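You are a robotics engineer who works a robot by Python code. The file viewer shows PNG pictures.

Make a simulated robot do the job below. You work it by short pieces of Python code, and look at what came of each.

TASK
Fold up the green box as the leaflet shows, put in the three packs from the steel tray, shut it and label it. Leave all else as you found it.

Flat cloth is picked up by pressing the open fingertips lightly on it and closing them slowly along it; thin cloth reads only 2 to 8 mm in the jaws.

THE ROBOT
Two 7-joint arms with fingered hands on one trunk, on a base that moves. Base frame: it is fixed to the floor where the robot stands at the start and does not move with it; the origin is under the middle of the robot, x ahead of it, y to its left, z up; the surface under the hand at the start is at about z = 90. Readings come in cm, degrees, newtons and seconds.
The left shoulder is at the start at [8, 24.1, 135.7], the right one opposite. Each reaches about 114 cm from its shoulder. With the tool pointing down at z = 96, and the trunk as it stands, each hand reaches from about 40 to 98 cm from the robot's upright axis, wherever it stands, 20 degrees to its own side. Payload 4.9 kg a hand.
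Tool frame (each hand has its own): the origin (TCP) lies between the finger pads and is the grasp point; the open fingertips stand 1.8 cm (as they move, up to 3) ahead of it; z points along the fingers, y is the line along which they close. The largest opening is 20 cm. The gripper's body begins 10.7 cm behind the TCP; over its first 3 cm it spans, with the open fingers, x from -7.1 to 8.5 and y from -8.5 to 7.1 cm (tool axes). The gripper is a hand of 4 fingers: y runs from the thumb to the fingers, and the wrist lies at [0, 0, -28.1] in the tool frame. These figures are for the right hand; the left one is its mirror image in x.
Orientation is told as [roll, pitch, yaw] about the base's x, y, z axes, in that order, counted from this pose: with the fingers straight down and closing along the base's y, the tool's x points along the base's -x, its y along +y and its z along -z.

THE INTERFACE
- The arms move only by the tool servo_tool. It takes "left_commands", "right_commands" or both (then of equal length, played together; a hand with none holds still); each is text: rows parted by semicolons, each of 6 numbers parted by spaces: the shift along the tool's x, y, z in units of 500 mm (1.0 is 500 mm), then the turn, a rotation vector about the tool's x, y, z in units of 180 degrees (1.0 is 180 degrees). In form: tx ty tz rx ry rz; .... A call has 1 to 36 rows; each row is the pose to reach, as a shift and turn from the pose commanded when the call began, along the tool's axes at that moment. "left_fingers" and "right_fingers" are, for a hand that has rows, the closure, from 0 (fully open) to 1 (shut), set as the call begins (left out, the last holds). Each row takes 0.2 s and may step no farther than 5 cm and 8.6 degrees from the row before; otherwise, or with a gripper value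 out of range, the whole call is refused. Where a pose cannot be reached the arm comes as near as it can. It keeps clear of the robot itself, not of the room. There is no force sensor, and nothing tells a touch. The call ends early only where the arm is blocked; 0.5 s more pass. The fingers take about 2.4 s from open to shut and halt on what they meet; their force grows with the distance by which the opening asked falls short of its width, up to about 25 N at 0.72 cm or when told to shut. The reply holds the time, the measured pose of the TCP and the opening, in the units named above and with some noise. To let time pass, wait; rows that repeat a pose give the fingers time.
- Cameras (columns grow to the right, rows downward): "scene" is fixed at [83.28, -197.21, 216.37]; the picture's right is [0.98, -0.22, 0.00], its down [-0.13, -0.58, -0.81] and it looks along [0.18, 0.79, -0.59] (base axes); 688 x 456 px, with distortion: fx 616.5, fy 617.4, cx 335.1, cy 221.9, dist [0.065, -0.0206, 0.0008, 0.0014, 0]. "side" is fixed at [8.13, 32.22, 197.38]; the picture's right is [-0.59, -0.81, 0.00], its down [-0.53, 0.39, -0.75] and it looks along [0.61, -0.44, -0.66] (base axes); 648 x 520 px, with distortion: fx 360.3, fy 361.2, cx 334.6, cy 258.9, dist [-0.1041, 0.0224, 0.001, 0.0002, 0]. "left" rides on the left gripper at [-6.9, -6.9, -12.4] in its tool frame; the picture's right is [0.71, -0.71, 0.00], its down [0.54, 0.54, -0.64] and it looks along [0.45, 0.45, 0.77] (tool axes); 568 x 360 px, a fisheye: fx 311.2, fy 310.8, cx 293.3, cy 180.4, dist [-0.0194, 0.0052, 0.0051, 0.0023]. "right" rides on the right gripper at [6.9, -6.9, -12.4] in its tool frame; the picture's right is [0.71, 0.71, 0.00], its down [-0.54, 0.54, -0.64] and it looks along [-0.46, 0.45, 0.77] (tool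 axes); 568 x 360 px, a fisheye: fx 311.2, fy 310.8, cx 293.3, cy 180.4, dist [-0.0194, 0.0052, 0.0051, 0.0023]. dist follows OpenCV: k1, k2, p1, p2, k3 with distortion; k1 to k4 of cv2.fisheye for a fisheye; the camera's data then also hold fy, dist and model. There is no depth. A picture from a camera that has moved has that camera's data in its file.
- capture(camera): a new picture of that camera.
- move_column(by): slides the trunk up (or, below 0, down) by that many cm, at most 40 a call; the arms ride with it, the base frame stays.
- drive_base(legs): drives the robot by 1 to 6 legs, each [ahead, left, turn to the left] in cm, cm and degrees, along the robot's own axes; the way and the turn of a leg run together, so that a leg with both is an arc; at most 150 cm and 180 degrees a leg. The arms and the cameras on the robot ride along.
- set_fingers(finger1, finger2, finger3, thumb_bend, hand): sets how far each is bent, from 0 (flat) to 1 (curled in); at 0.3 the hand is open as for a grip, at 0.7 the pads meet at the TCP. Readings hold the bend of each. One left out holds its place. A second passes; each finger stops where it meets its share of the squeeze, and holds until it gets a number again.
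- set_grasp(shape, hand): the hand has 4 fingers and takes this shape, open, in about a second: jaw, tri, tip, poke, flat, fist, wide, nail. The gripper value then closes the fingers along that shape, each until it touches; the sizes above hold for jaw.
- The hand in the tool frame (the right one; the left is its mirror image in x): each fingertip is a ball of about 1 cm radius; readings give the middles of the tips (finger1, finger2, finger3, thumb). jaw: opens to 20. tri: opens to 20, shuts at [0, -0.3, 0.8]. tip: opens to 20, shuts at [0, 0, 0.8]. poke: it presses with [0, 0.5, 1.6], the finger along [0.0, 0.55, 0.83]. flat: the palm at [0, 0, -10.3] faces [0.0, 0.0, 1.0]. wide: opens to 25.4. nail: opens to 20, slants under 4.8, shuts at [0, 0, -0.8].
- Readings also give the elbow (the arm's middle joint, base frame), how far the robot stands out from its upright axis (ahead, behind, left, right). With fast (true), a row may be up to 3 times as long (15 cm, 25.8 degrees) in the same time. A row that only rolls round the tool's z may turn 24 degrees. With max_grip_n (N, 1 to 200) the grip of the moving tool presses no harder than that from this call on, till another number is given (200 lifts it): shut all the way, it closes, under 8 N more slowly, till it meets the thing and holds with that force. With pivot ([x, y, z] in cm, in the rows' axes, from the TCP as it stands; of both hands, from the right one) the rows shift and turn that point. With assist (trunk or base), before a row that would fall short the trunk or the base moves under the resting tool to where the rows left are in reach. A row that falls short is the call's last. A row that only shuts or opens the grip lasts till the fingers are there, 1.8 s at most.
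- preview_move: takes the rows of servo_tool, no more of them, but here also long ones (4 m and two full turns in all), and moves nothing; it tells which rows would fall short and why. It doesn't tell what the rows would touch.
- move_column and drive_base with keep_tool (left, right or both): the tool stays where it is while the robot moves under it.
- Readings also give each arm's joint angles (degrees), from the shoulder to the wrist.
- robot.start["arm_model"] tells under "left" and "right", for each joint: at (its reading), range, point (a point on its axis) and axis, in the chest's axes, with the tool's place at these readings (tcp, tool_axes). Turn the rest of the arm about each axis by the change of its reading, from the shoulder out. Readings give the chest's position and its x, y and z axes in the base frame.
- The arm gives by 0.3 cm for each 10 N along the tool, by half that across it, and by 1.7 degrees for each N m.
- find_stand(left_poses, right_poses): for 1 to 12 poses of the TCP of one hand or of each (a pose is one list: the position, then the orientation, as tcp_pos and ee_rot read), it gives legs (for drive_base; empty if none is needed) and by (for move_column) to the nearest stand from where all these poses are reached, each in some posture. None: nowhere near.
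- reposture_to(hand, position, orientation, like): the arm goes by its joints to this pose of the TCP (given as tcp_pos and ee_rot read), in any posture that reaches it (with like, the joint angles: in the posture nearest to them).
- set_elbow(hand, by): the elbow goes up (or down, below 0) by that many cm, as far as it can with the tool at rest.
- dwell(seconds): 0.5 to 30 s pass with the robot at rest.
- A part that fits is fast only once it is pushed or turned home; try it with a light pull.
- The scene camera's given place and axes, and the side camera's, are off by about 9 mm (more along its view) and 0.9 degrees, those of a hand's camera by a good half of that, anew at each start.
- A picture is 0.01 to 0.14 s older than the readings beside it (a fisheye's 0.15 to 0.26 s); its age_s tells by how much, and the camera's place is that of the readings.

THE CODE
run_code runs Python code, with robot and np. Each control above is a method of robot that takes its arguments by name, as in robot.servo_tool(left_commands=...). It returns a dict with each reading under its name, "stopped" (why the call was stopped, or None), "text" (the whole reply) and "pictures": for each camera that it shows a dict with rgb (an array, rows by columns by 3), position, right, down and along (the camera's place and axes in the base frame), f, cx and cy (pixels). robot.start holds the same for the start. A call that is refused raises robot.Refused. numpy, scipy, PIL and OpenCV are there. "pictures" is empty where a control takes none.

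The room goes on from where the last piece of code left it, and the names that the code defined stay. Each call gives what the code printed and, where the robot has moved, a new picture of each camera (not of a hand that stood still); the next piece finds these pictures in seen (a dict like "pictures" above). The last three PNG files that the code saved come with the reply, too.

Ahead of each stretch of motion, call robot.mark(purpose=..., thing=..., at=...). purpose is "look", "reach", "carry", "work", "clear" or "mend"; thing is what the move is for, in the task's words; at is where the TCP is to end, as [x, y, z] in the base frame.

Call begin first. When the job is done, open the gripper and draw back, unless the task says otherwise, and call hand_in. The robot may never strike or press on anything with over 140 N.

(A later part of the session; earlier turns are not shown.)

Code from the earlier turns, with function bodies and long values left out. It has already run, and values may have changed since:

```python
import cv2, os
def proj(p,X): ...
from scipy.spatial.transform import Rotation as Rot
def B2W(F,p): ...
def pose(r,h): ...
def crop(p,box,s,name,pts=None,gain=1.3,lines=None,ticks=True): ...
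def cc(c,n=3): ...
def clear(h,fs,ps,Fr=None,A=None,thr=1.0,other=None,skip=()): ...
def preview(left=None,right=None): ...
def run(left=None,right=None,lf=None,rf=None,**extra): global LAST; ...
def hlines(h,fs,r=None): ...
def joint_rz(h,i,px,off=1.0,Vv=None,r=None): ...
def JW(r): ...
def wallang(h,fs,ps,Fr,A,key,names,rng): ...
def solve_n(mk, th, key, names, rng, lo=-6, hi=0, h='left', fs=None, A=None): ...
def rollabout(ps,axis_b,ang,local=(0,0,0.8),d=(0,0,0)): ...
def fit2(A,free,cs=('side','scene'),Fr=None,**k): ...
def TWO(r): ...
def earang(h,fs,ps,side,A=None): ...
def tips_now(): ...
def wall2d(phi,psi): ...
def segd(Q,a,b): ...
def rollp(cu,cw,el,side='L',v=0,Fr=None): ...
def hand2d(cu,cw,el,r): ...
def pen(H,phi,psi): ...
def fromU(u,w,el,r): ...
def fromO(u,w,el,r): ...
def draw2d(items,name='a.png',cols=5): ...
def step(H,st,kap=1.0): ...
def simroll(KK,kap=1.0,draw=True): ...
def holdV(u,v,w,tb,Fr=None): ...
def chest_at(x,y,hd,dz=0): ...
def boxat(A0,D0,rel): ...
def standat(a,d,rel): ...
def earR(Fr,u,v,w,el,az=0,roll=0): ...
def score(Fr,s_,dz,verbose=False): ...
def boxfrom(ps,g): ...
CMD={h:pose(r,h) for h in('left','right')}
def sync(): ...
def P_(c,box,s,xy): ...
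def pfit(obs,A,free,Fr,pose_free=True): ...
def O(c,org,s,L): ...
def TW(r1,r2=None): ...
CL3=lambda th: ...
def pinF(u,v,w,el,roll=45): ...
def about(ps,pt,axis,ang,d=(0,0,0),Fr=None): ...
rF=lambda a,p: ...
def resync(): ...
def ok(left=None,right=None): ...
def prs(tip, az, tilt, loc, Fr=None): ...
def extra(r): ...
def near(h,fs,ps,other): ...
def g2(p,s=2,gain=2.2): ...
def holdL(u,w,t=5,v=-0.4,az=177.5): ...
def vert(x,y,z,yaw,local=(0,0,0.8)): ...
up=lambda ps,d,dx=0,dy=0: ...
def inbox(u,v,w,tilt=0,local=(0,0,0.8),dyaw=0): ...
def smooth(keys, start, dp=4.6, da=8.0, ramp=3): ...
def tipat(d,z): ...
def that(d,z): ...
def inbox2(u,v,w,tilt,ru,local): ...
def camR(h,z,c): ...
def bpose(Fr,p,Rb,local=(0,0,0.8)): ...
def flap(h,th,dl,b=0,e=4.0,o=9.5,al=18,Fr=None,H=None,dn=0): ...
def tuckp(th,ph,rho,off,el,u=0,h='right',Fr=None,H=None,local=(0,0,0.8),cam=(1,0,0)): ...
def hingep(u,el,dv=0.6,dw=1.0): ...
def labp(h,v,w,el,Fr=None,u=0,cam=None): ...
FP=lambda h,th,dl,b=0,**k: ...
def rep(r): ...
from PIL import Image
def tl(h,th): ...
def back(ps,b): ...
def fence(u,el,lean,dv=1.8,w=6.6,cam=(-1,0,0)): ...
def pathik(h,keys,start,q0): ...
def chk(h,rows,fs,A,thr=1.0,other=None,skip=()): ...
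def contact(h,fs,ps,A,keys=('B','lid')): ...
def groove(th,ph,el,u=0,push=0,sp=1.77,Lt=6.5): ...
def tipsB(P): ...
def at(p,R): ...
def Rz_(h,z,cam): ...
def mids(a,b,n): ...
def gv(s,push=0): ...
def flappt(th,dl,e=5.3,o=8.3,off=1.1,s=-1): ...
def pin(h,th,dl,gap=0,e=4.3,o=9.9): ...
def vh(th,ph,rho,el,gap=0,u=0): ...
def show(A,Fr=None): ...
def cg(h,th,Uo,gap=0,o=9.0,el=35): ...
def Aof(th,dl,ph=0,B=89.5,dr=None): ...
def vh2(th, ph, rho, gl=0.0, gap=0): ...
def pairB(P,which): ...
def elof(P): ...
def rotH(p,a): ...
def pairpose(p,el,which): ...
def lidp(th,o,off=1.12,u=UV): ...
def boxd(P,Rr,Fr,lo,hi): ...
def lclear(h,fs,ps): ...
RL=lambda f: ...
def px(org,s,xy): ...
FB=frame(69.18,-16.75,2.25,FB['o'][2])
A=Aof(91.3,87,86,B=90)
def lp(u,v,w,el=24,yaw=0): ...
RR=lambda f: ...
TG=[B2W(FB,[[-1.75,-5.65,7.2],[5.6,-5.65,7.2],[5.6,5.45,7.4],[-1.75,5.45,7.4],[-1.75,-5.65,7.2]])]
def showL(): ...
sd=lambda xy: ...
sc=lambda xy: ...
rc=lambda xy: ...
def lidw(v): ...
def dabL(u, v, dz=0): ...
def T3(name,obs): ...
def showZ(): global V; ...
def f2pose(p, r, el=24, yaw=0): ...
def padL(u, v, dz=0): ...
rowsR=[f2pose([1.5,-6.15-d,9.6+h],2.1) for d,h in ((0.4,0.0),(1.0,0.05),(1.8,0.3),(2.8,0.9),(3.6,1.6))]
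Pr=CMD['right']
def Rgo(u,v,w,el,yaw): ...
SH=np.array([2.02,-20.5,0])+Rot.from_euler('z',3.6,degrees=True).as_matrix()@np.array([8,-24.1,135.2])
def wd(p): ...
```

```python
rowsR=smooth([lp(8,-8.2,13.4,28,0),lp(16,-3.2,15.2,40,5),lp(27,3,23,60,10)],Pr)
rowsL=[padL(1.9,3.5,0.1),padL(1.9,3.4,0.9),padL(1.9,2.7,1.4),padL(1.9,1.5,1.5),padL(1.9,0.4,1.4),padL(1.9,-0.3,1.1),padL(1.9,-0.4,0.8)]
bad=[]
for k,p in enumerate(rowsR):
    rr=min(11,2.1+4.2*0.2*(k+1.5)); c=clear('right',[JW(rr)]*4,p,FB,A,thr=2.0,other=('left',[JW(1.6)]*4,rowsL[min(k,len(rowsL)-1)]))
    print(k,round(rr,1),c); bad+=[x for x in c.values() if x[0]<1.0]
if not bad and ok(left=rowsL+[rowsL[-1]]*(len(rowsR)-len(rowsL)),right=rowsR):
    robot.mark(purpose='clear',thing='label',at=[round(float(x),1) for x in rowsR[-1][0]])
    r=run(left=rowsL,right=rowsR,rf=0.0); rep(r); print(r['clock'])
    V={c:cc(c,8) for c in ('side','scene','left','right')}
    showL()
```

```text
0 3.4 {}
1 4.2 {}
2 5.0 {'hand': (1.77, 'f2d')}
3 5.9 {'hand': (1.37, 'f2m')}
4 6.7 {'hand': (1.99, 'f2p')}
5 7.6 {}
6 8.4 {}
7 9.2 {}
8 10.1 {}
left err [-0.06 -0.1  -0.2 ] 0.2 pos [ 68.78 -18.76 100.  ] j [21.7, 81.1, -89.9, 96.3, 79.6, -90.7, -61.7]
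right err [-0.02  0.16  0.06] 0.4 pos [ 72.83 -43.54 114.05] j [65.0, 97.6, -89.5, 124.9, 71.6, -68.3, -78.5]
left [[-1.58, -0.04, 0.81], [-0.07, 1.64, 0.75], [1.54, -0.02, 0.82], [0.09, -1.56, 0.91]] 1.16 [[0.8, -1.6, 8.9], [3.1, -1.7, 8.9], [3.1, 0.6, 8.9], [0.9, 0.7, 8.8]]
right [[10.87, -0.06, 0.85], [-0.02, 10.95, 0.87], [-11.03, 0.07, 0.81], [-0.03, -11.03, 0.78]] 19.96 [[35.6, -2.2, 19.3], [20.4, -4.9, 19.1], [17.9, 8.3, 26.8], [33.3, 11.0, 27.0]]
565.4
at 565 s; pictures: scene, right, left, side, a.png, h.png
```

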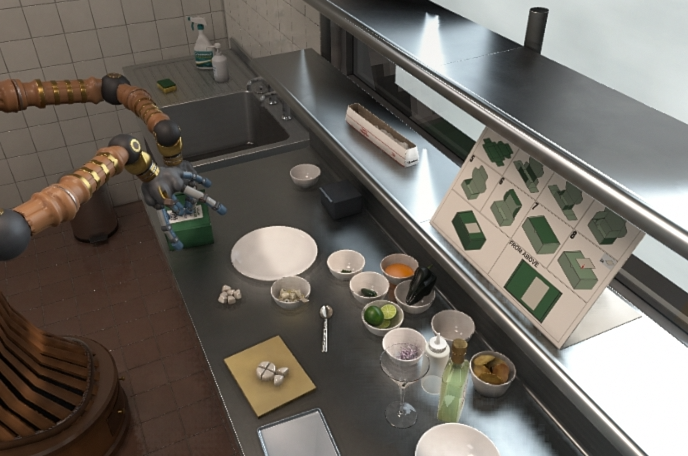

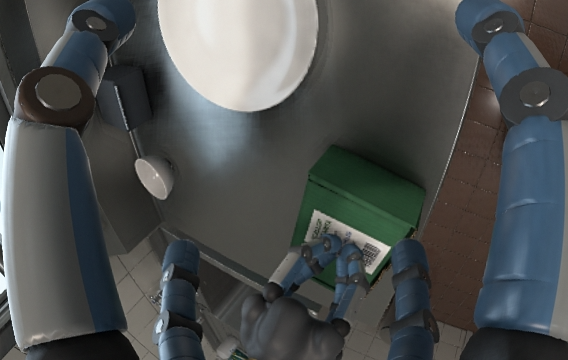

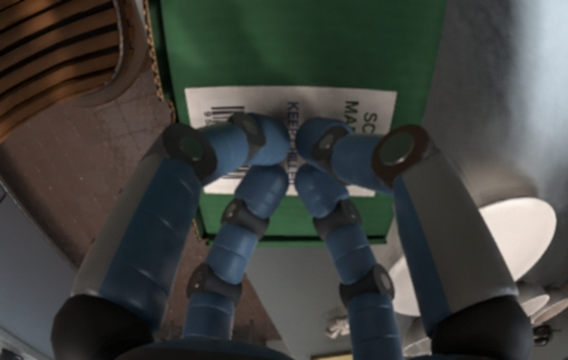

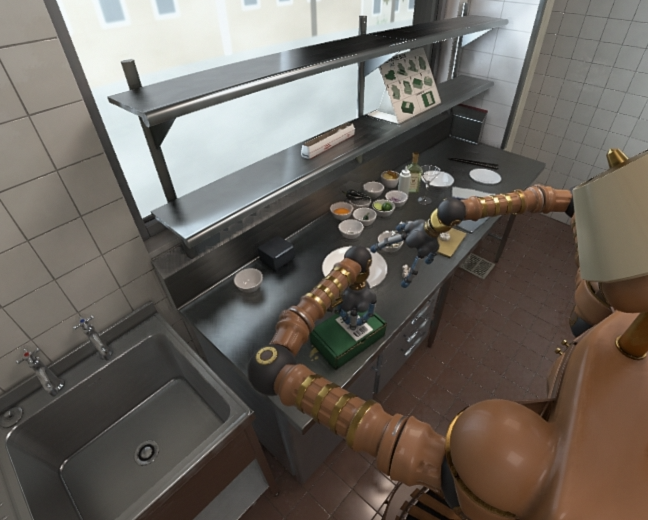

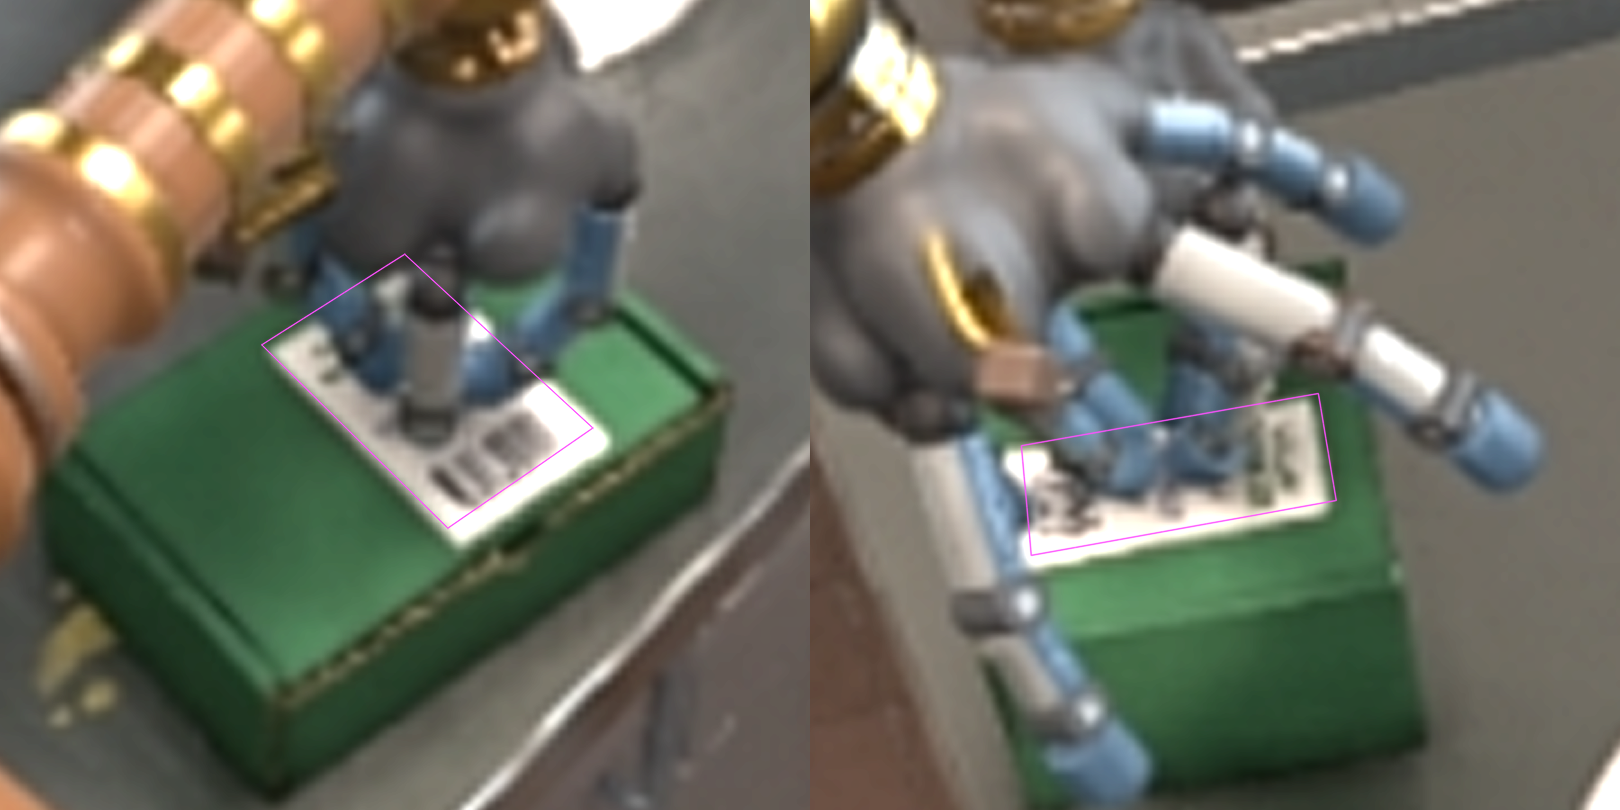

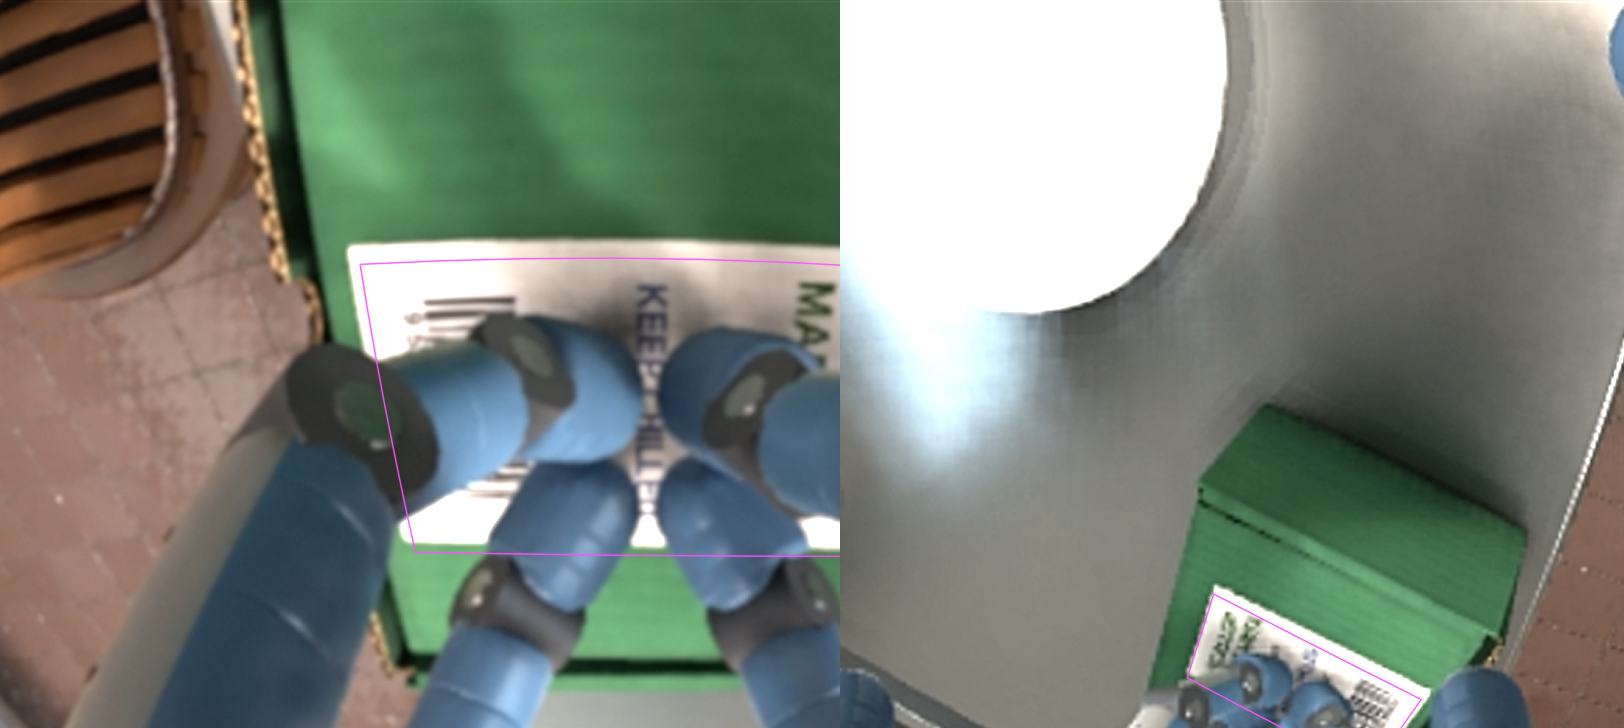

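```python
def press(u,v,deep=-0.6): return [padL(u,v,0.25),padL(u,v,-0.2),padL(u,v,deep),padL(u,v,deep)]
def hop(u,v0,v1): return [padL(u,v0,0.2),padL(u,v0+0.12*(v1-v0),0.9),padL(u,(v0+v1)/2,1.2),padL(u,v0+0.92*(v1-v0),0.9)]
r1=press(1.9,-0.4); r2=hop(1.9,-0.4,-4.0)+press(1.9,-4.0)
if ok(left=r1+r2):
    robot.mark(purpose='work',thing='label',at=[round(float(x),1) for x in r1[-1][0]])
    r=run(left=r1); rep(r)
    if not r['stopped']:
        robot.mark(purpose='work',thing='label',at=[round(float(x),1) for x in r2[-1][0]])
        r=run(left=r2); rep(r)
def showF():
    global V
    V={c:cc(c,8) for c in ('side','scene','left','right')}
    ims=[crop(V['side'],(305,280,395,370),9,None,None,1.5,TG),crop(V['right'],(280,135,440,295),810/160,None,None,1.6,TG)]
    Image.fromarray(np.hstack([i[:805] for i in ims])).save('a.png')
    Image.fromarray(crop(V['left'],(100,0,480,280),3.6,None,None,1.6,TG)).save('h.png')
showF()
```

```text
left err [ 0.03 -0.03  0.47] 0.6 pos [ 68.87 -18.69  99.27] j [21.6, 80.5, -90.3, 96.1, 78.6, -90.4, -61.7]
left [[-1.58, -0.04, 0.81], [-0.07, 1.64, 0.75], [1.53, 0.03, 0.81], [-0.04, -1.42, 0.76]] 1.2 [[0.8, -1.5, 8.1], [3.0, -1.6, 8.2], [3.0, 0.7, 8.2], [0.9, 0.6, 8.2]]
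right [[10.87, -0.06, 0.85], [-0.02, 10.95, 0.87], [-11.03, 0.07, 0.81], [-0.03, -11.03, 0.78]] 19.96 [[35.6, -2.3, 19.3], [20.4, -5.0, 19.2], [17.9, 8.1, 26.9], [33.3, 10.9, 27.1]]
left err [-0.04 -0.15  0.45] 0.3 pos [ 65.2  -18.96  99.16] j [23.2, 79.9, -91.0, 102.2, 78.1, -90.9, -57.2]
left [[-1.52, 0.04, 0.84], [0.01, 1.51, 0.84], [1.51, 0.0, 0.67], [-0.04, -1.42, 0.76]] 1.32 [[1.0, -5.1, 8.0], [3.1, -5.1, 8.0], [3.1, -3.0, 8.2], [1.0, -3.1, 8.1]]
right [[10.87, -0.06, 0.85], [-0.02, 10.95, 0.87], [-11.03, 0.07, 0.81], [-0.03, -11.03, 0.78]] 19.96 [[35.6, -2.2, 19.3], [20.4, -5.0, 19.2], [17.9, 8.2, 26.9], [33.3, 11.0, 27.0]]
at 568 s; pictures: scene, left, side, a.png, h.png
```

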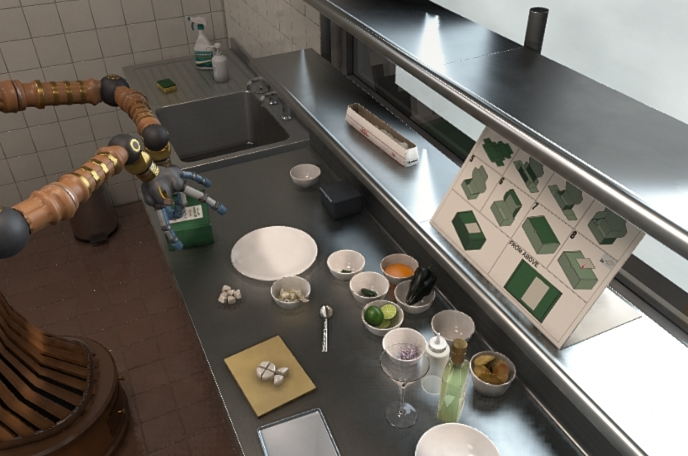

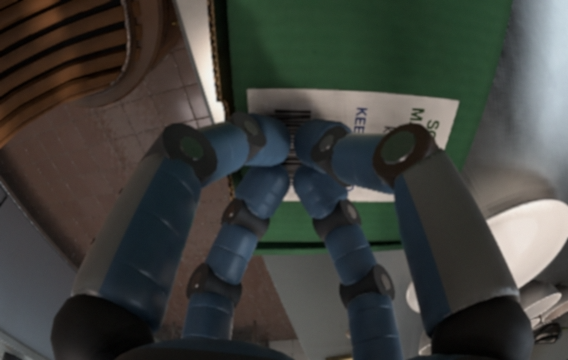

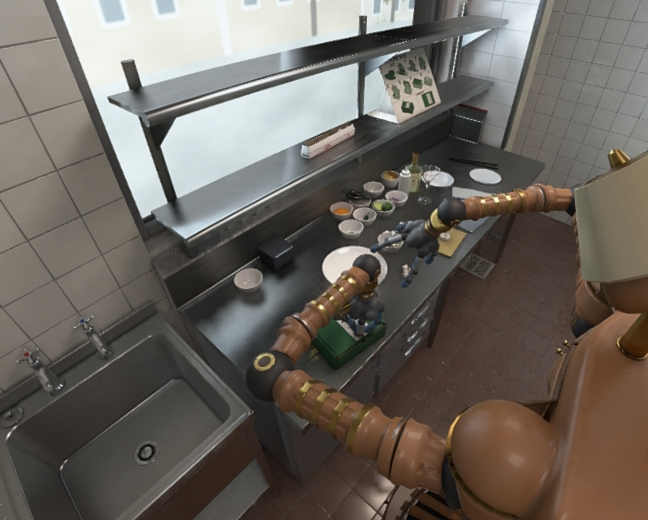

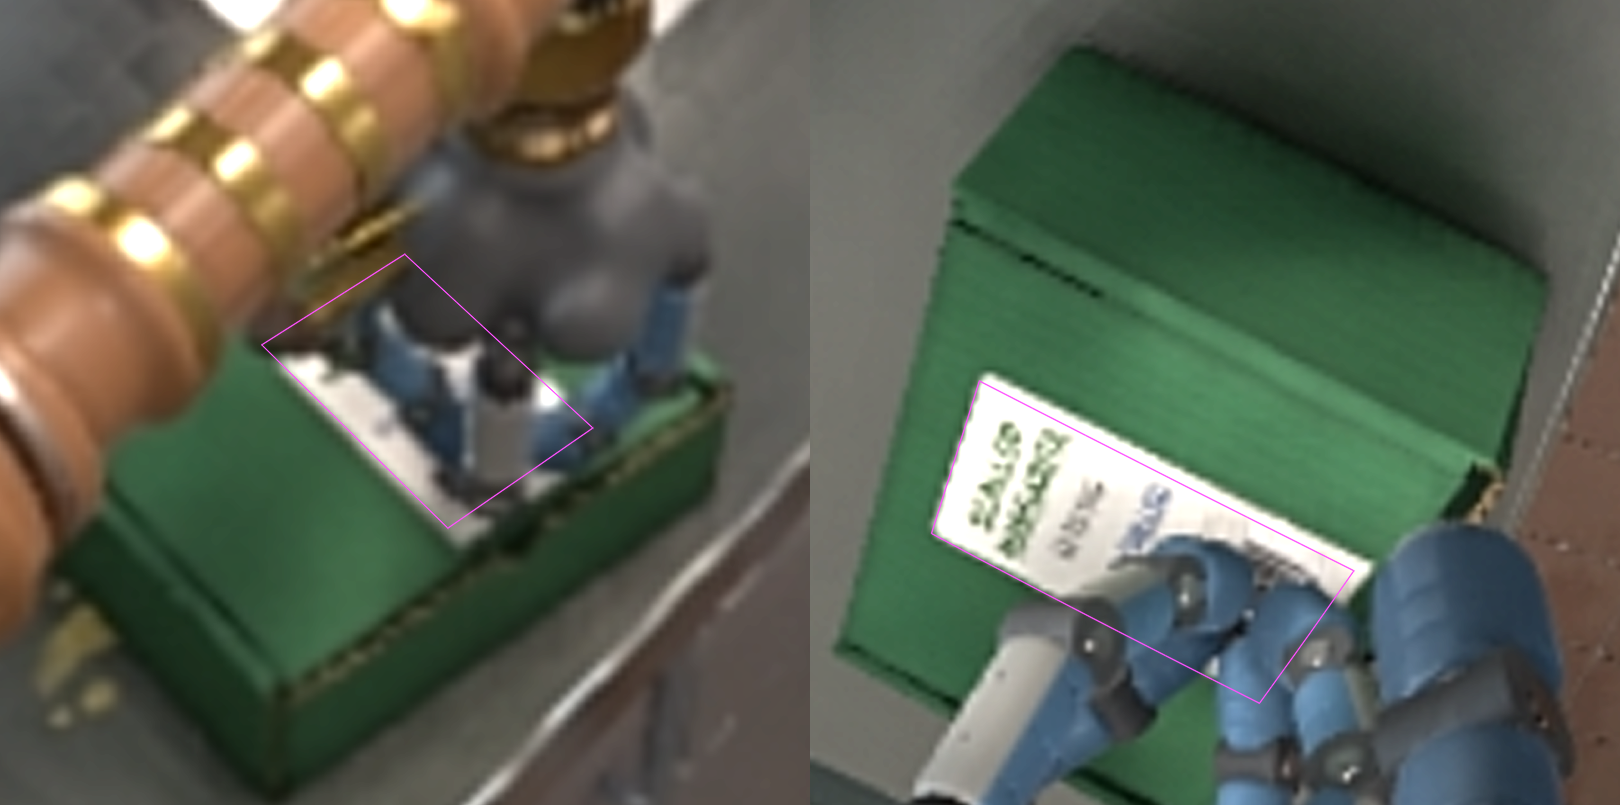

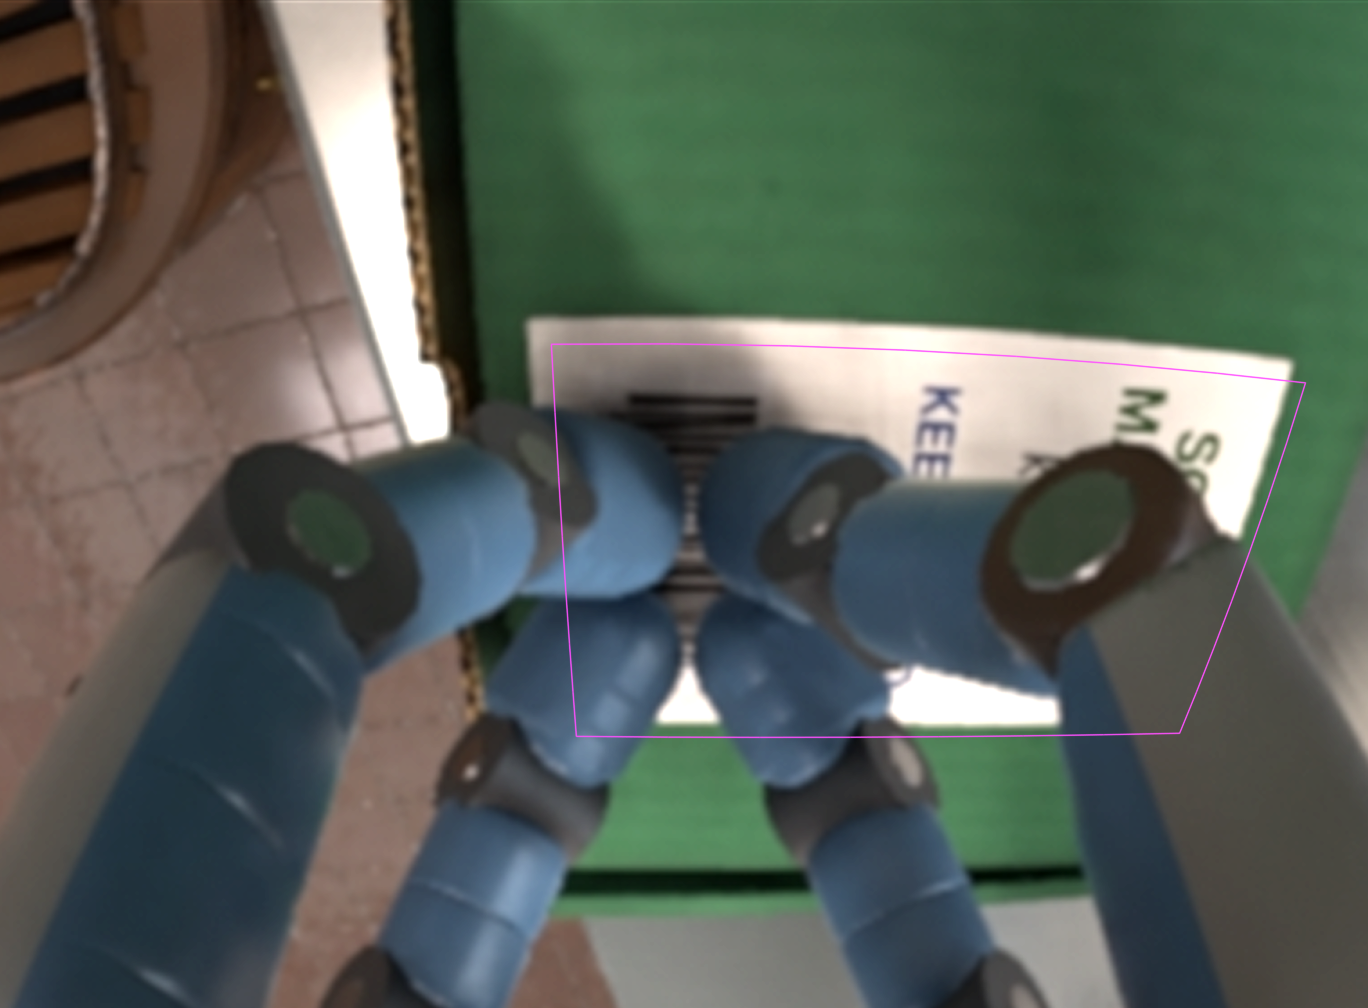

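```python
uc=1.85
r0=[padL(1.9,-4.0,0.2),padL(1.9,-3.9,0.9)]
r1=[padL(uc,-3.5,1.4),padL(uc,-3.0,1.5),padL(uc,-2.6,1.3),padL(uc,-2.4,1.0),padL(uc,-2.35,0.7)]+press(uc,-2.35,-0.55)
r2=hop(uc,-2.35,1.7)+press(uc,1.7,-0.55)
print(clear('left',[JW(3.7)]*4,r2[-1],FB,None,other=('right',[JW(11)]*4,CMD['right'])))
if ok(left=r0+r1+r2):
    robot.mark(purpose='work',thing='label',at=[round(float(x),1) for x in r1[-1][0]])
    r=run(left=r0)
    if not r['stopped']: r=run(left=r1,lf=0.73); rep(r)
    if not r['stopped']:
        robot.mark(purpose='work',thing='label',at=[round(float(x),1) for x in r2[-1][0]])
        r=run(left=r2); rep(r)
showF()
```

```text
{}
left err [ 0.01 -0.06 -0.2 ] 0.3 pos [ 65.35 -18.86 100.02] j [23.2, 81.0, -90.7, 102.3, 79.5, -91.0, -57.1]
left err [ 0.03 -0.23  0.52] 0.2 pos [ 66.92 -18.92  99.32] j [22.7, 80.2, -90.8, 99.5, 78.5, -90.4, -59.4]
left [[-3.75, -0.05, 0.78], [0.03, 3.69, 0.71], [3.68, 0.02, 0.78], [-0.03, -3.57, 0.78]] 5.51 [[-0.6, -4.9, 8.2], [4.7, -4.9, 8.2], [4.7, 0.3, 8.3], [-0.5, 0.2, 8.3]]
right [[10.87, -0.06, 0.85], [-0.02, 10.95, 0.87], [-11.03, 0.07, 0.81], [-0.03, -11.03, 0.78]] 19.96 [[35.6, -2.2, 19.3], [20.4, -5.0, 19.2], [17.9, 8.2, 26.9], [33.3, 11.0, 27.0]]
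left err [ 0.15 -0.06  0.54] 0.4 pos [ 71.08 -18.59  99.44] j [20.6, 81.0, -90.1, 92.2, 79.2, -89.6, -64.5]
left [[-3.75, -0.05, 0.78], [0.03, 3.69, 0.71], [3.68, 0.02, 0.78], [-0.02, -3.68, 0.77]] 5.49 [[-0.8, -0.8, 8.3], [4.5, -0.7, 8.4], [4.5, 4.4, 8.4], [-0.7, 4.4, 8.4]]
right [[10.87, -0.06, 0.85], [-0.02, 10.95, 0.87], [-11.03, 0.07, 0.81], [-0.03, -11.03, 0.78]] 19.96 [[35.6, -2.3, 19.3], [20.4, -5.0, 19.2], [17.9, 8.2, 26.9], [33.3, 10.9, 27.0]]
at 573 s; pictures: scene, left, side, a.png, h.png
```

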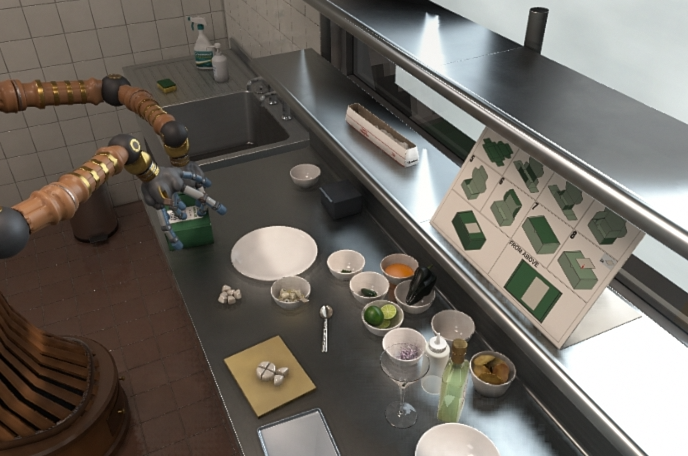

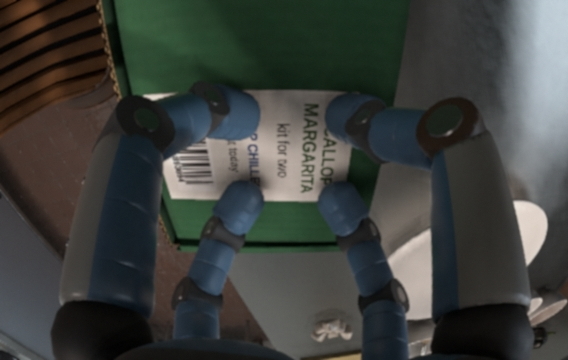

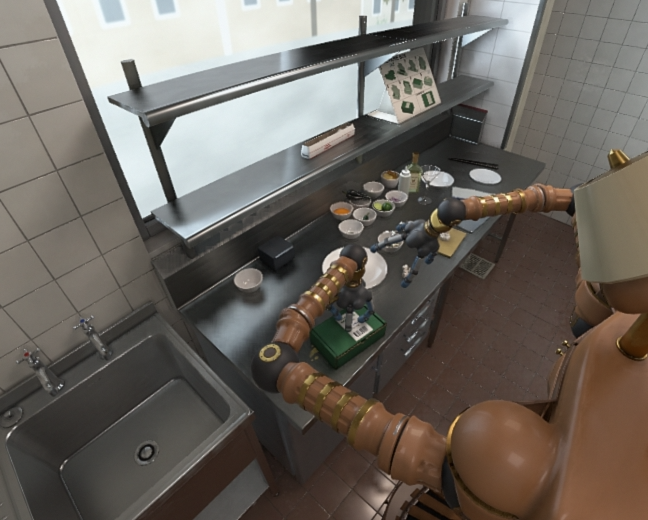

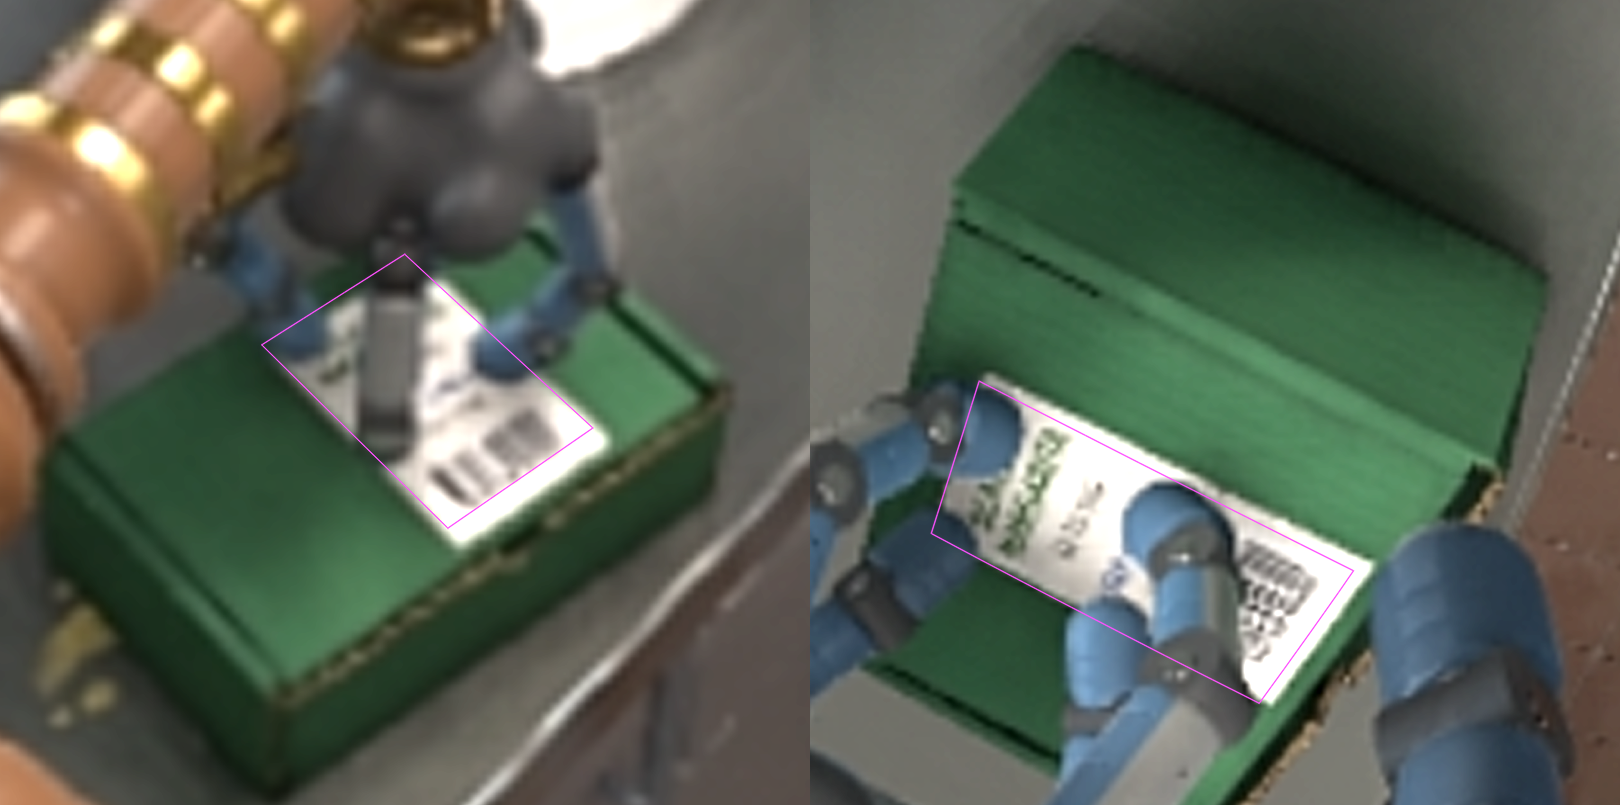

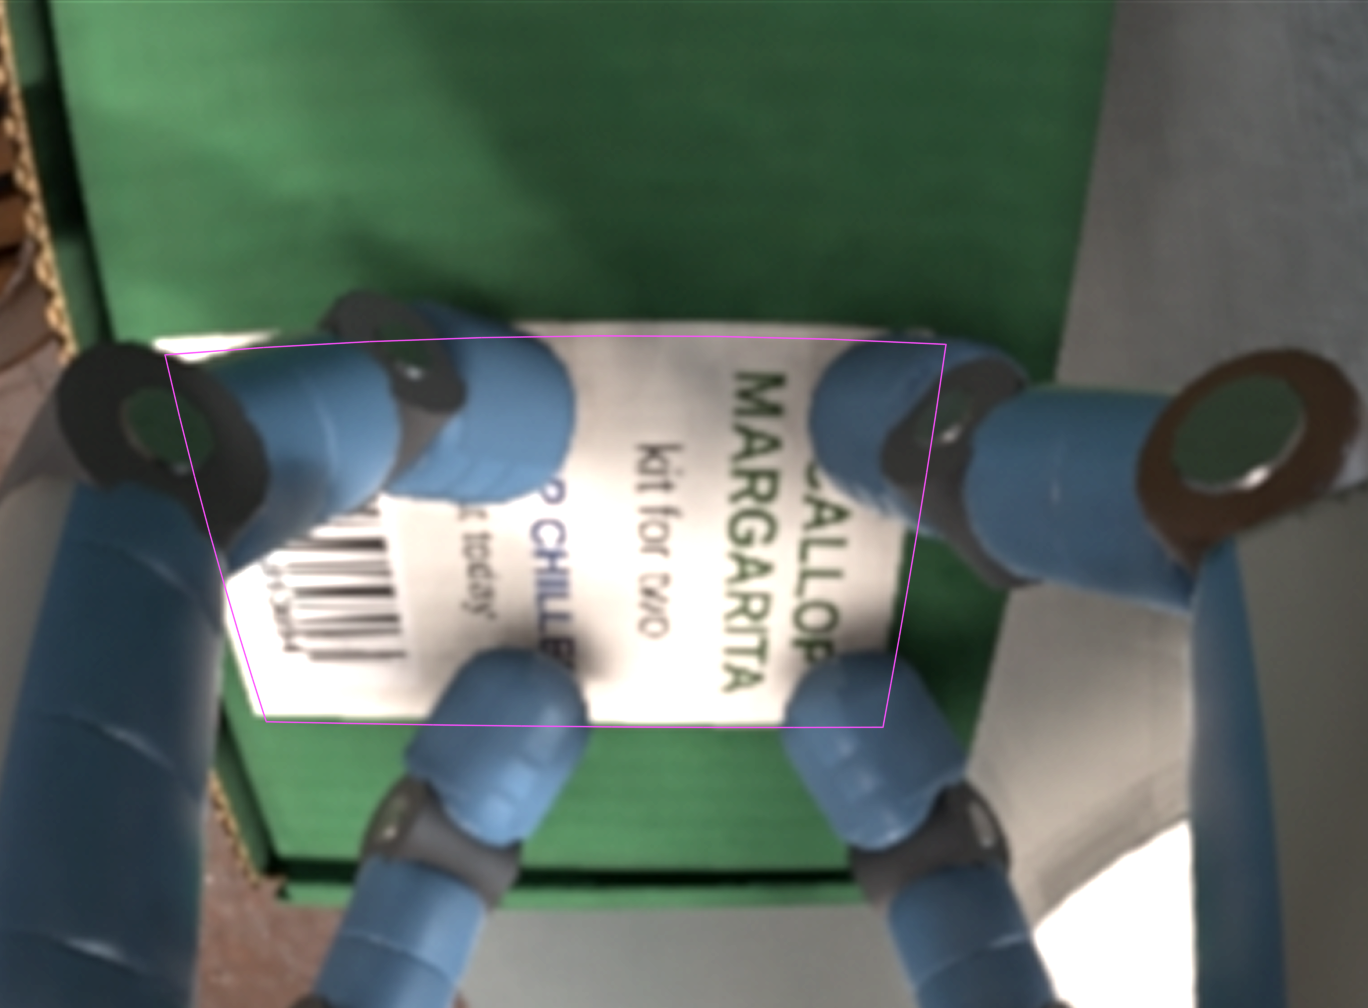

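```python
r0=[padL(uc,1.7,0.3),padL(uc,1.7,1.8),padL(uc-0.2,1.6,4.0)]
r1=smooth([padL(-3,0.5,10),padL(-13,-2,17)],r0[-1])
bad=[]
for k,p in enumerate(r1):
    rr=min(11,3.7+4.2*0.2*(k+1.5)); c=clear('left',[JW(rr)]*4,p,FB,A,thr=2.5,other=('right',[JW(11)]*4,CMD['right']))
    if c: print(k,c); bad+=[x for x in c.values() if x[0]<1.5]
if not bad and ok(left=r0+r1):
    robot.mark(purpose='clear',thing='green box',at=[round(float(x),1) for x in r1[-1][0]])
    r=run(left=r0)
    if not r['stopped']: r=run(left=r1,lf=0.0); rep(r)
    V={c:cc(c,10) for c in ('side','scene','left','right')}
    Image.fromarray(crop(V['right'],(285,135,425,305),7,None,None,1.7,None)).save('r.png')
    Image.fromarray(crop(V['left'],(0,0,568,360),2.6,None,None,1.6,None)).save('l.png')
    Image.fromarray(np.hstack([crop(V['side'],(305,290,395,380),9,None,None,1.5,None),crop(V['scene'],(145,170,235,260),9,None,None,1.5,None)])).save('s.png')
```

```text
left err [ 0.01 -0.17 -0.18] 0.3 pos [ 70.83 -18.51 103.26] j [20.9, 83.4, -87.9, 93.2, 82.0, -92.0, -64.1]
left err [-0.05 -0.14 -0.06] 0.1 pos [ 66.6   -3.98 116.3 ] j [39.0, 91.9, -79.9, 106.8, 93.3, -98.6, -68.0]
left [[-10.96, -0.01, 0.74], [-0.03, 11.03, 0.78], [10.91, -0.01, 0.86], [0.02, -11.01, 0.82]] 19.6 [[-20.6, -9.8, 25.1], [-5.1, -9.9, 25.0], [-5.2, 5.7, 25.3], [-20.6, 5.7, 25.4]]
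right [[10.99, -0.06, 0.77], [-0.02, 10.95, 0.87], [-11.03, 0.07, 0.81], [-0.03, -11.03, 0.78]] 19.96 [[35.6, -2.2, 19.2], [20.2, -4.9, 19.1], [17.8, 8.3, 26.8], [33.2, 11.1, 26.9]]
at 576 s; pictures: scene, left, side, r.png, l.png, s.png
```

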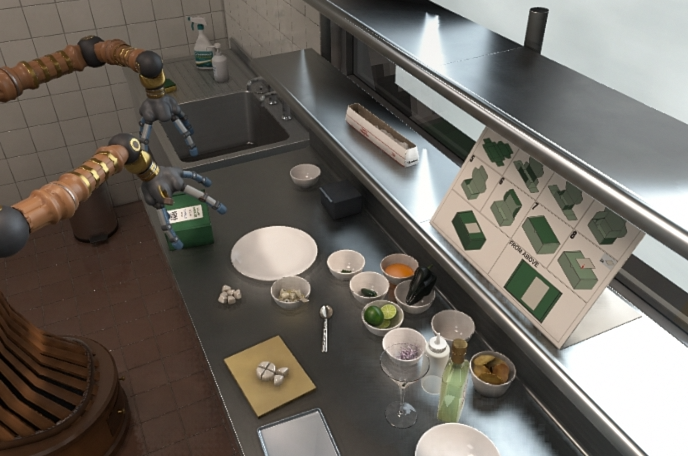

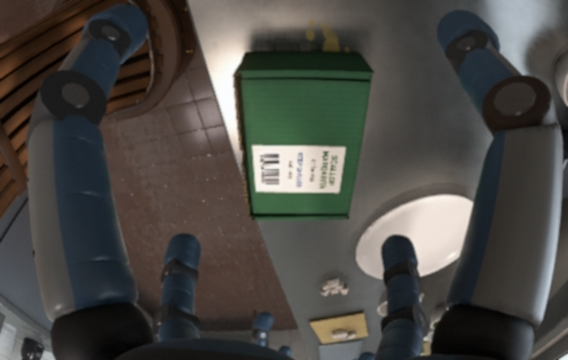

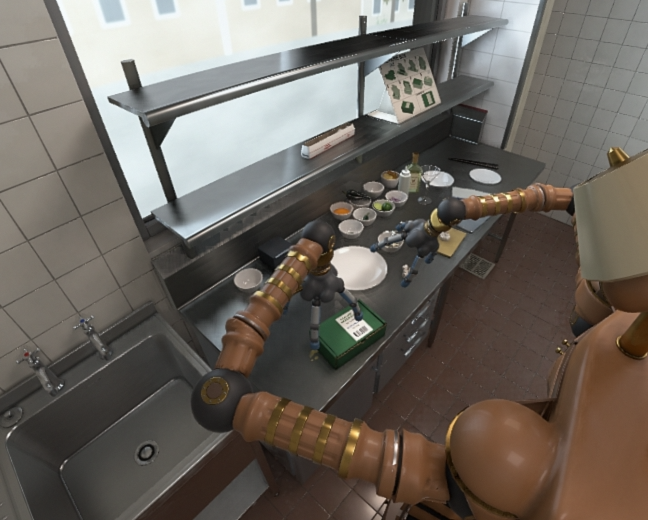

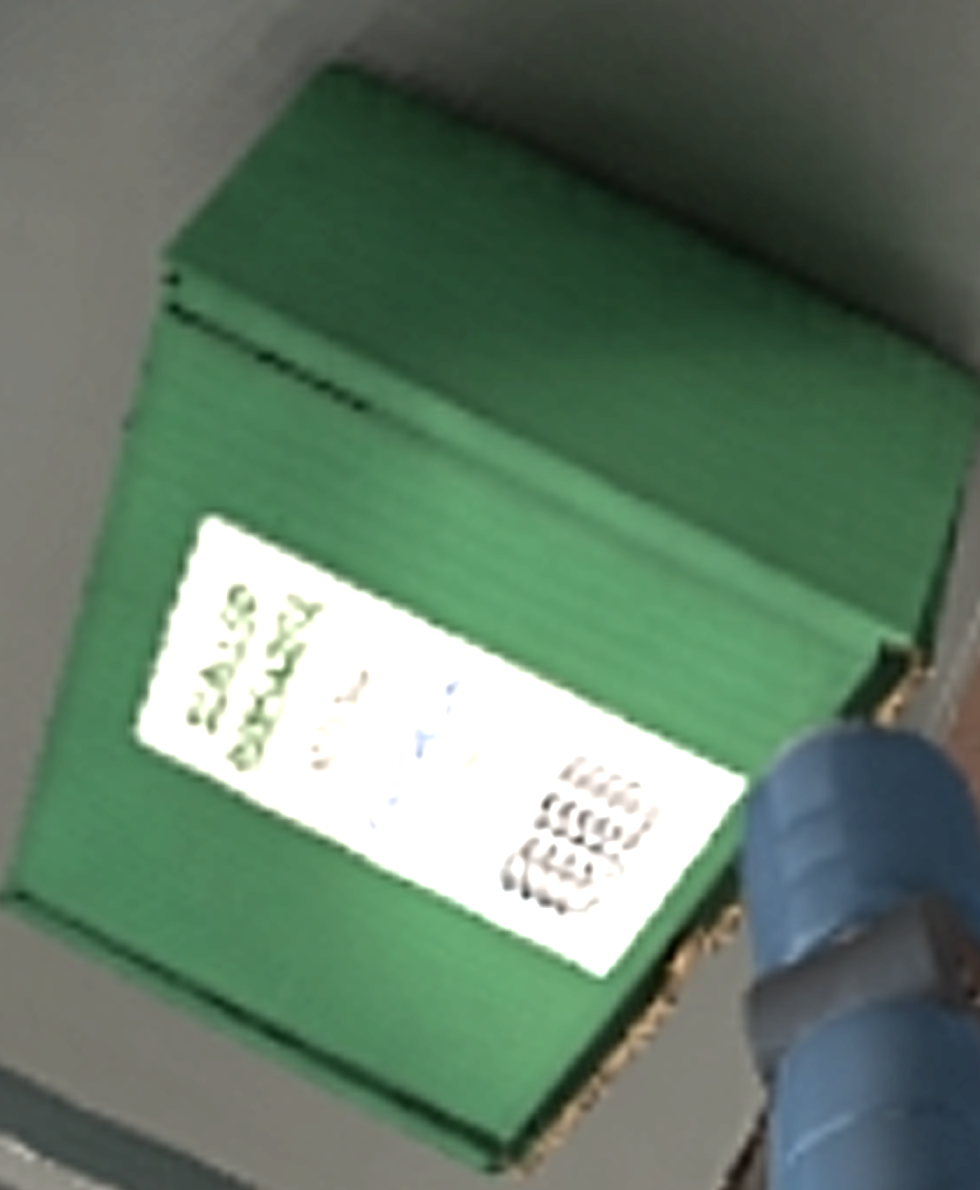

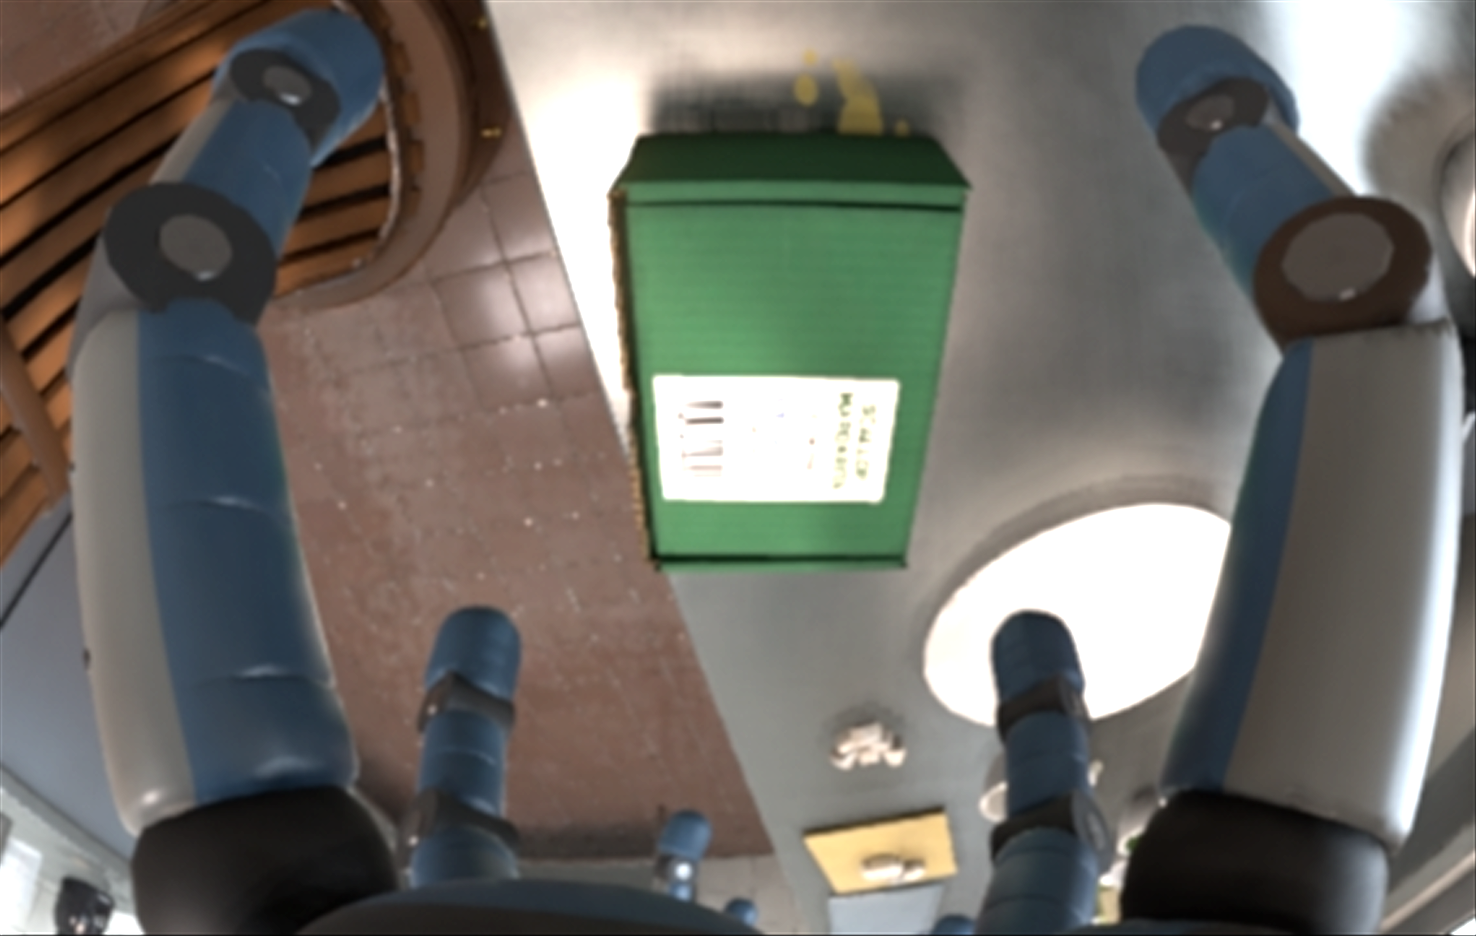

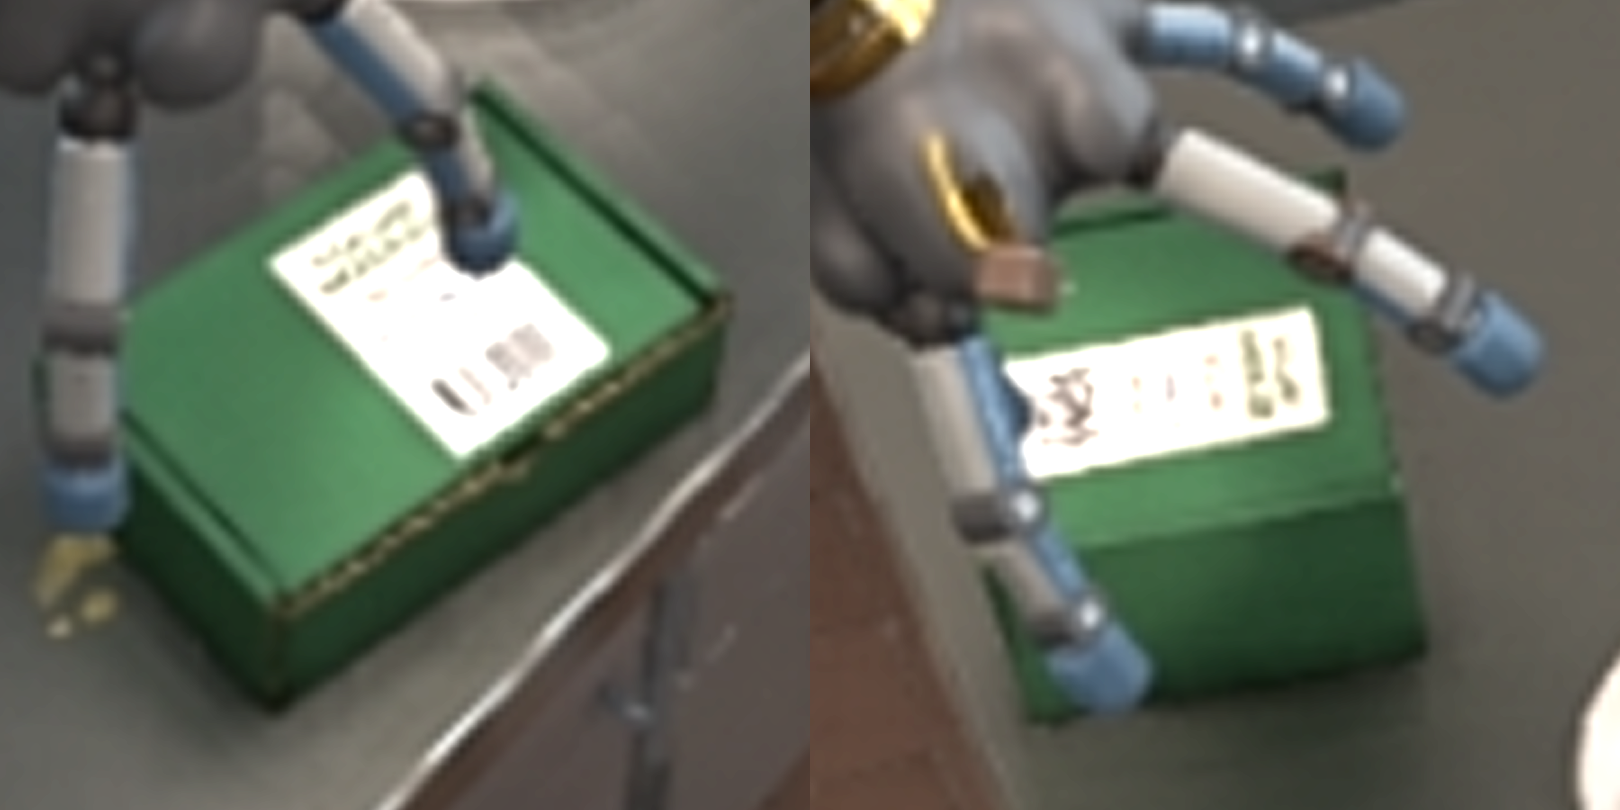

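```python
S=robot.start['pictures']
print(list(S.keys()))
a=np.hstack([S['scene']['rgb'][120:456,100:560],V['scene']['rgb'][120:456,100:560]]).astype(np.uint8)
Image.fromarray(cv2.resize(np.clip(a*1.4,0,255).astype(np.uint8),None,fx=2,fy=2,interpolation=cv2.INTER_CUBIC)).save('c1.png')
b=np.hstack([S['side']['rgb'][130:400,210:520],V['side']['rgb'][130:400,210:520]]).astype(np.uint8)
Image.fromarray(cv2.resize(np.clip(b*1.4,0,255).astype(np.uint8),None,fx=3,fy=3,interpolation=cv2.INTER_CUBIC)).save('c2.png')
# lid seen from above, rectified from the left hand's picture, beside the leaflet
uu,vv=np.meshgrid(np.linspace(-13,13,780),np.linspace(10,-10,600))
Pw=B2W(FB,np.stack([uu.ravel(),vv.ravel(),lidw(vv.ravel())],1)); uv=proj(V['left'],Pw).reshape(600,780,2).astype(np.float32)
top=cv2.remap(np.clip(V['left']['rgb'],0,255).astype(np.uint8),uv[...,0],uv[...,1],cv2.INTER_CUBIC)
lf=crop(V['scene'],(490,235,610,335),6,None,None,1.4,None)
Image.fromarray(np.hstack([top,lf])).save('c3.png')
g=top.min(2)>140; g[:,:250]=False; g[:,600:]=False; ys,xs=np.nonzero(g[100:520]); 
print('label u',-13+np.percentile(xs,[0.3,99.7])/30,'v',10-(np.percentile(ys,[0.3,99.7])+100)/30)
```

```text
['scene', 'right', 'left', 'side']
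label u [-1.97  5.63] v [ 4.97 -6.3 ]
at 576 s; pictures: c1.png, c2.png, c3.png
```

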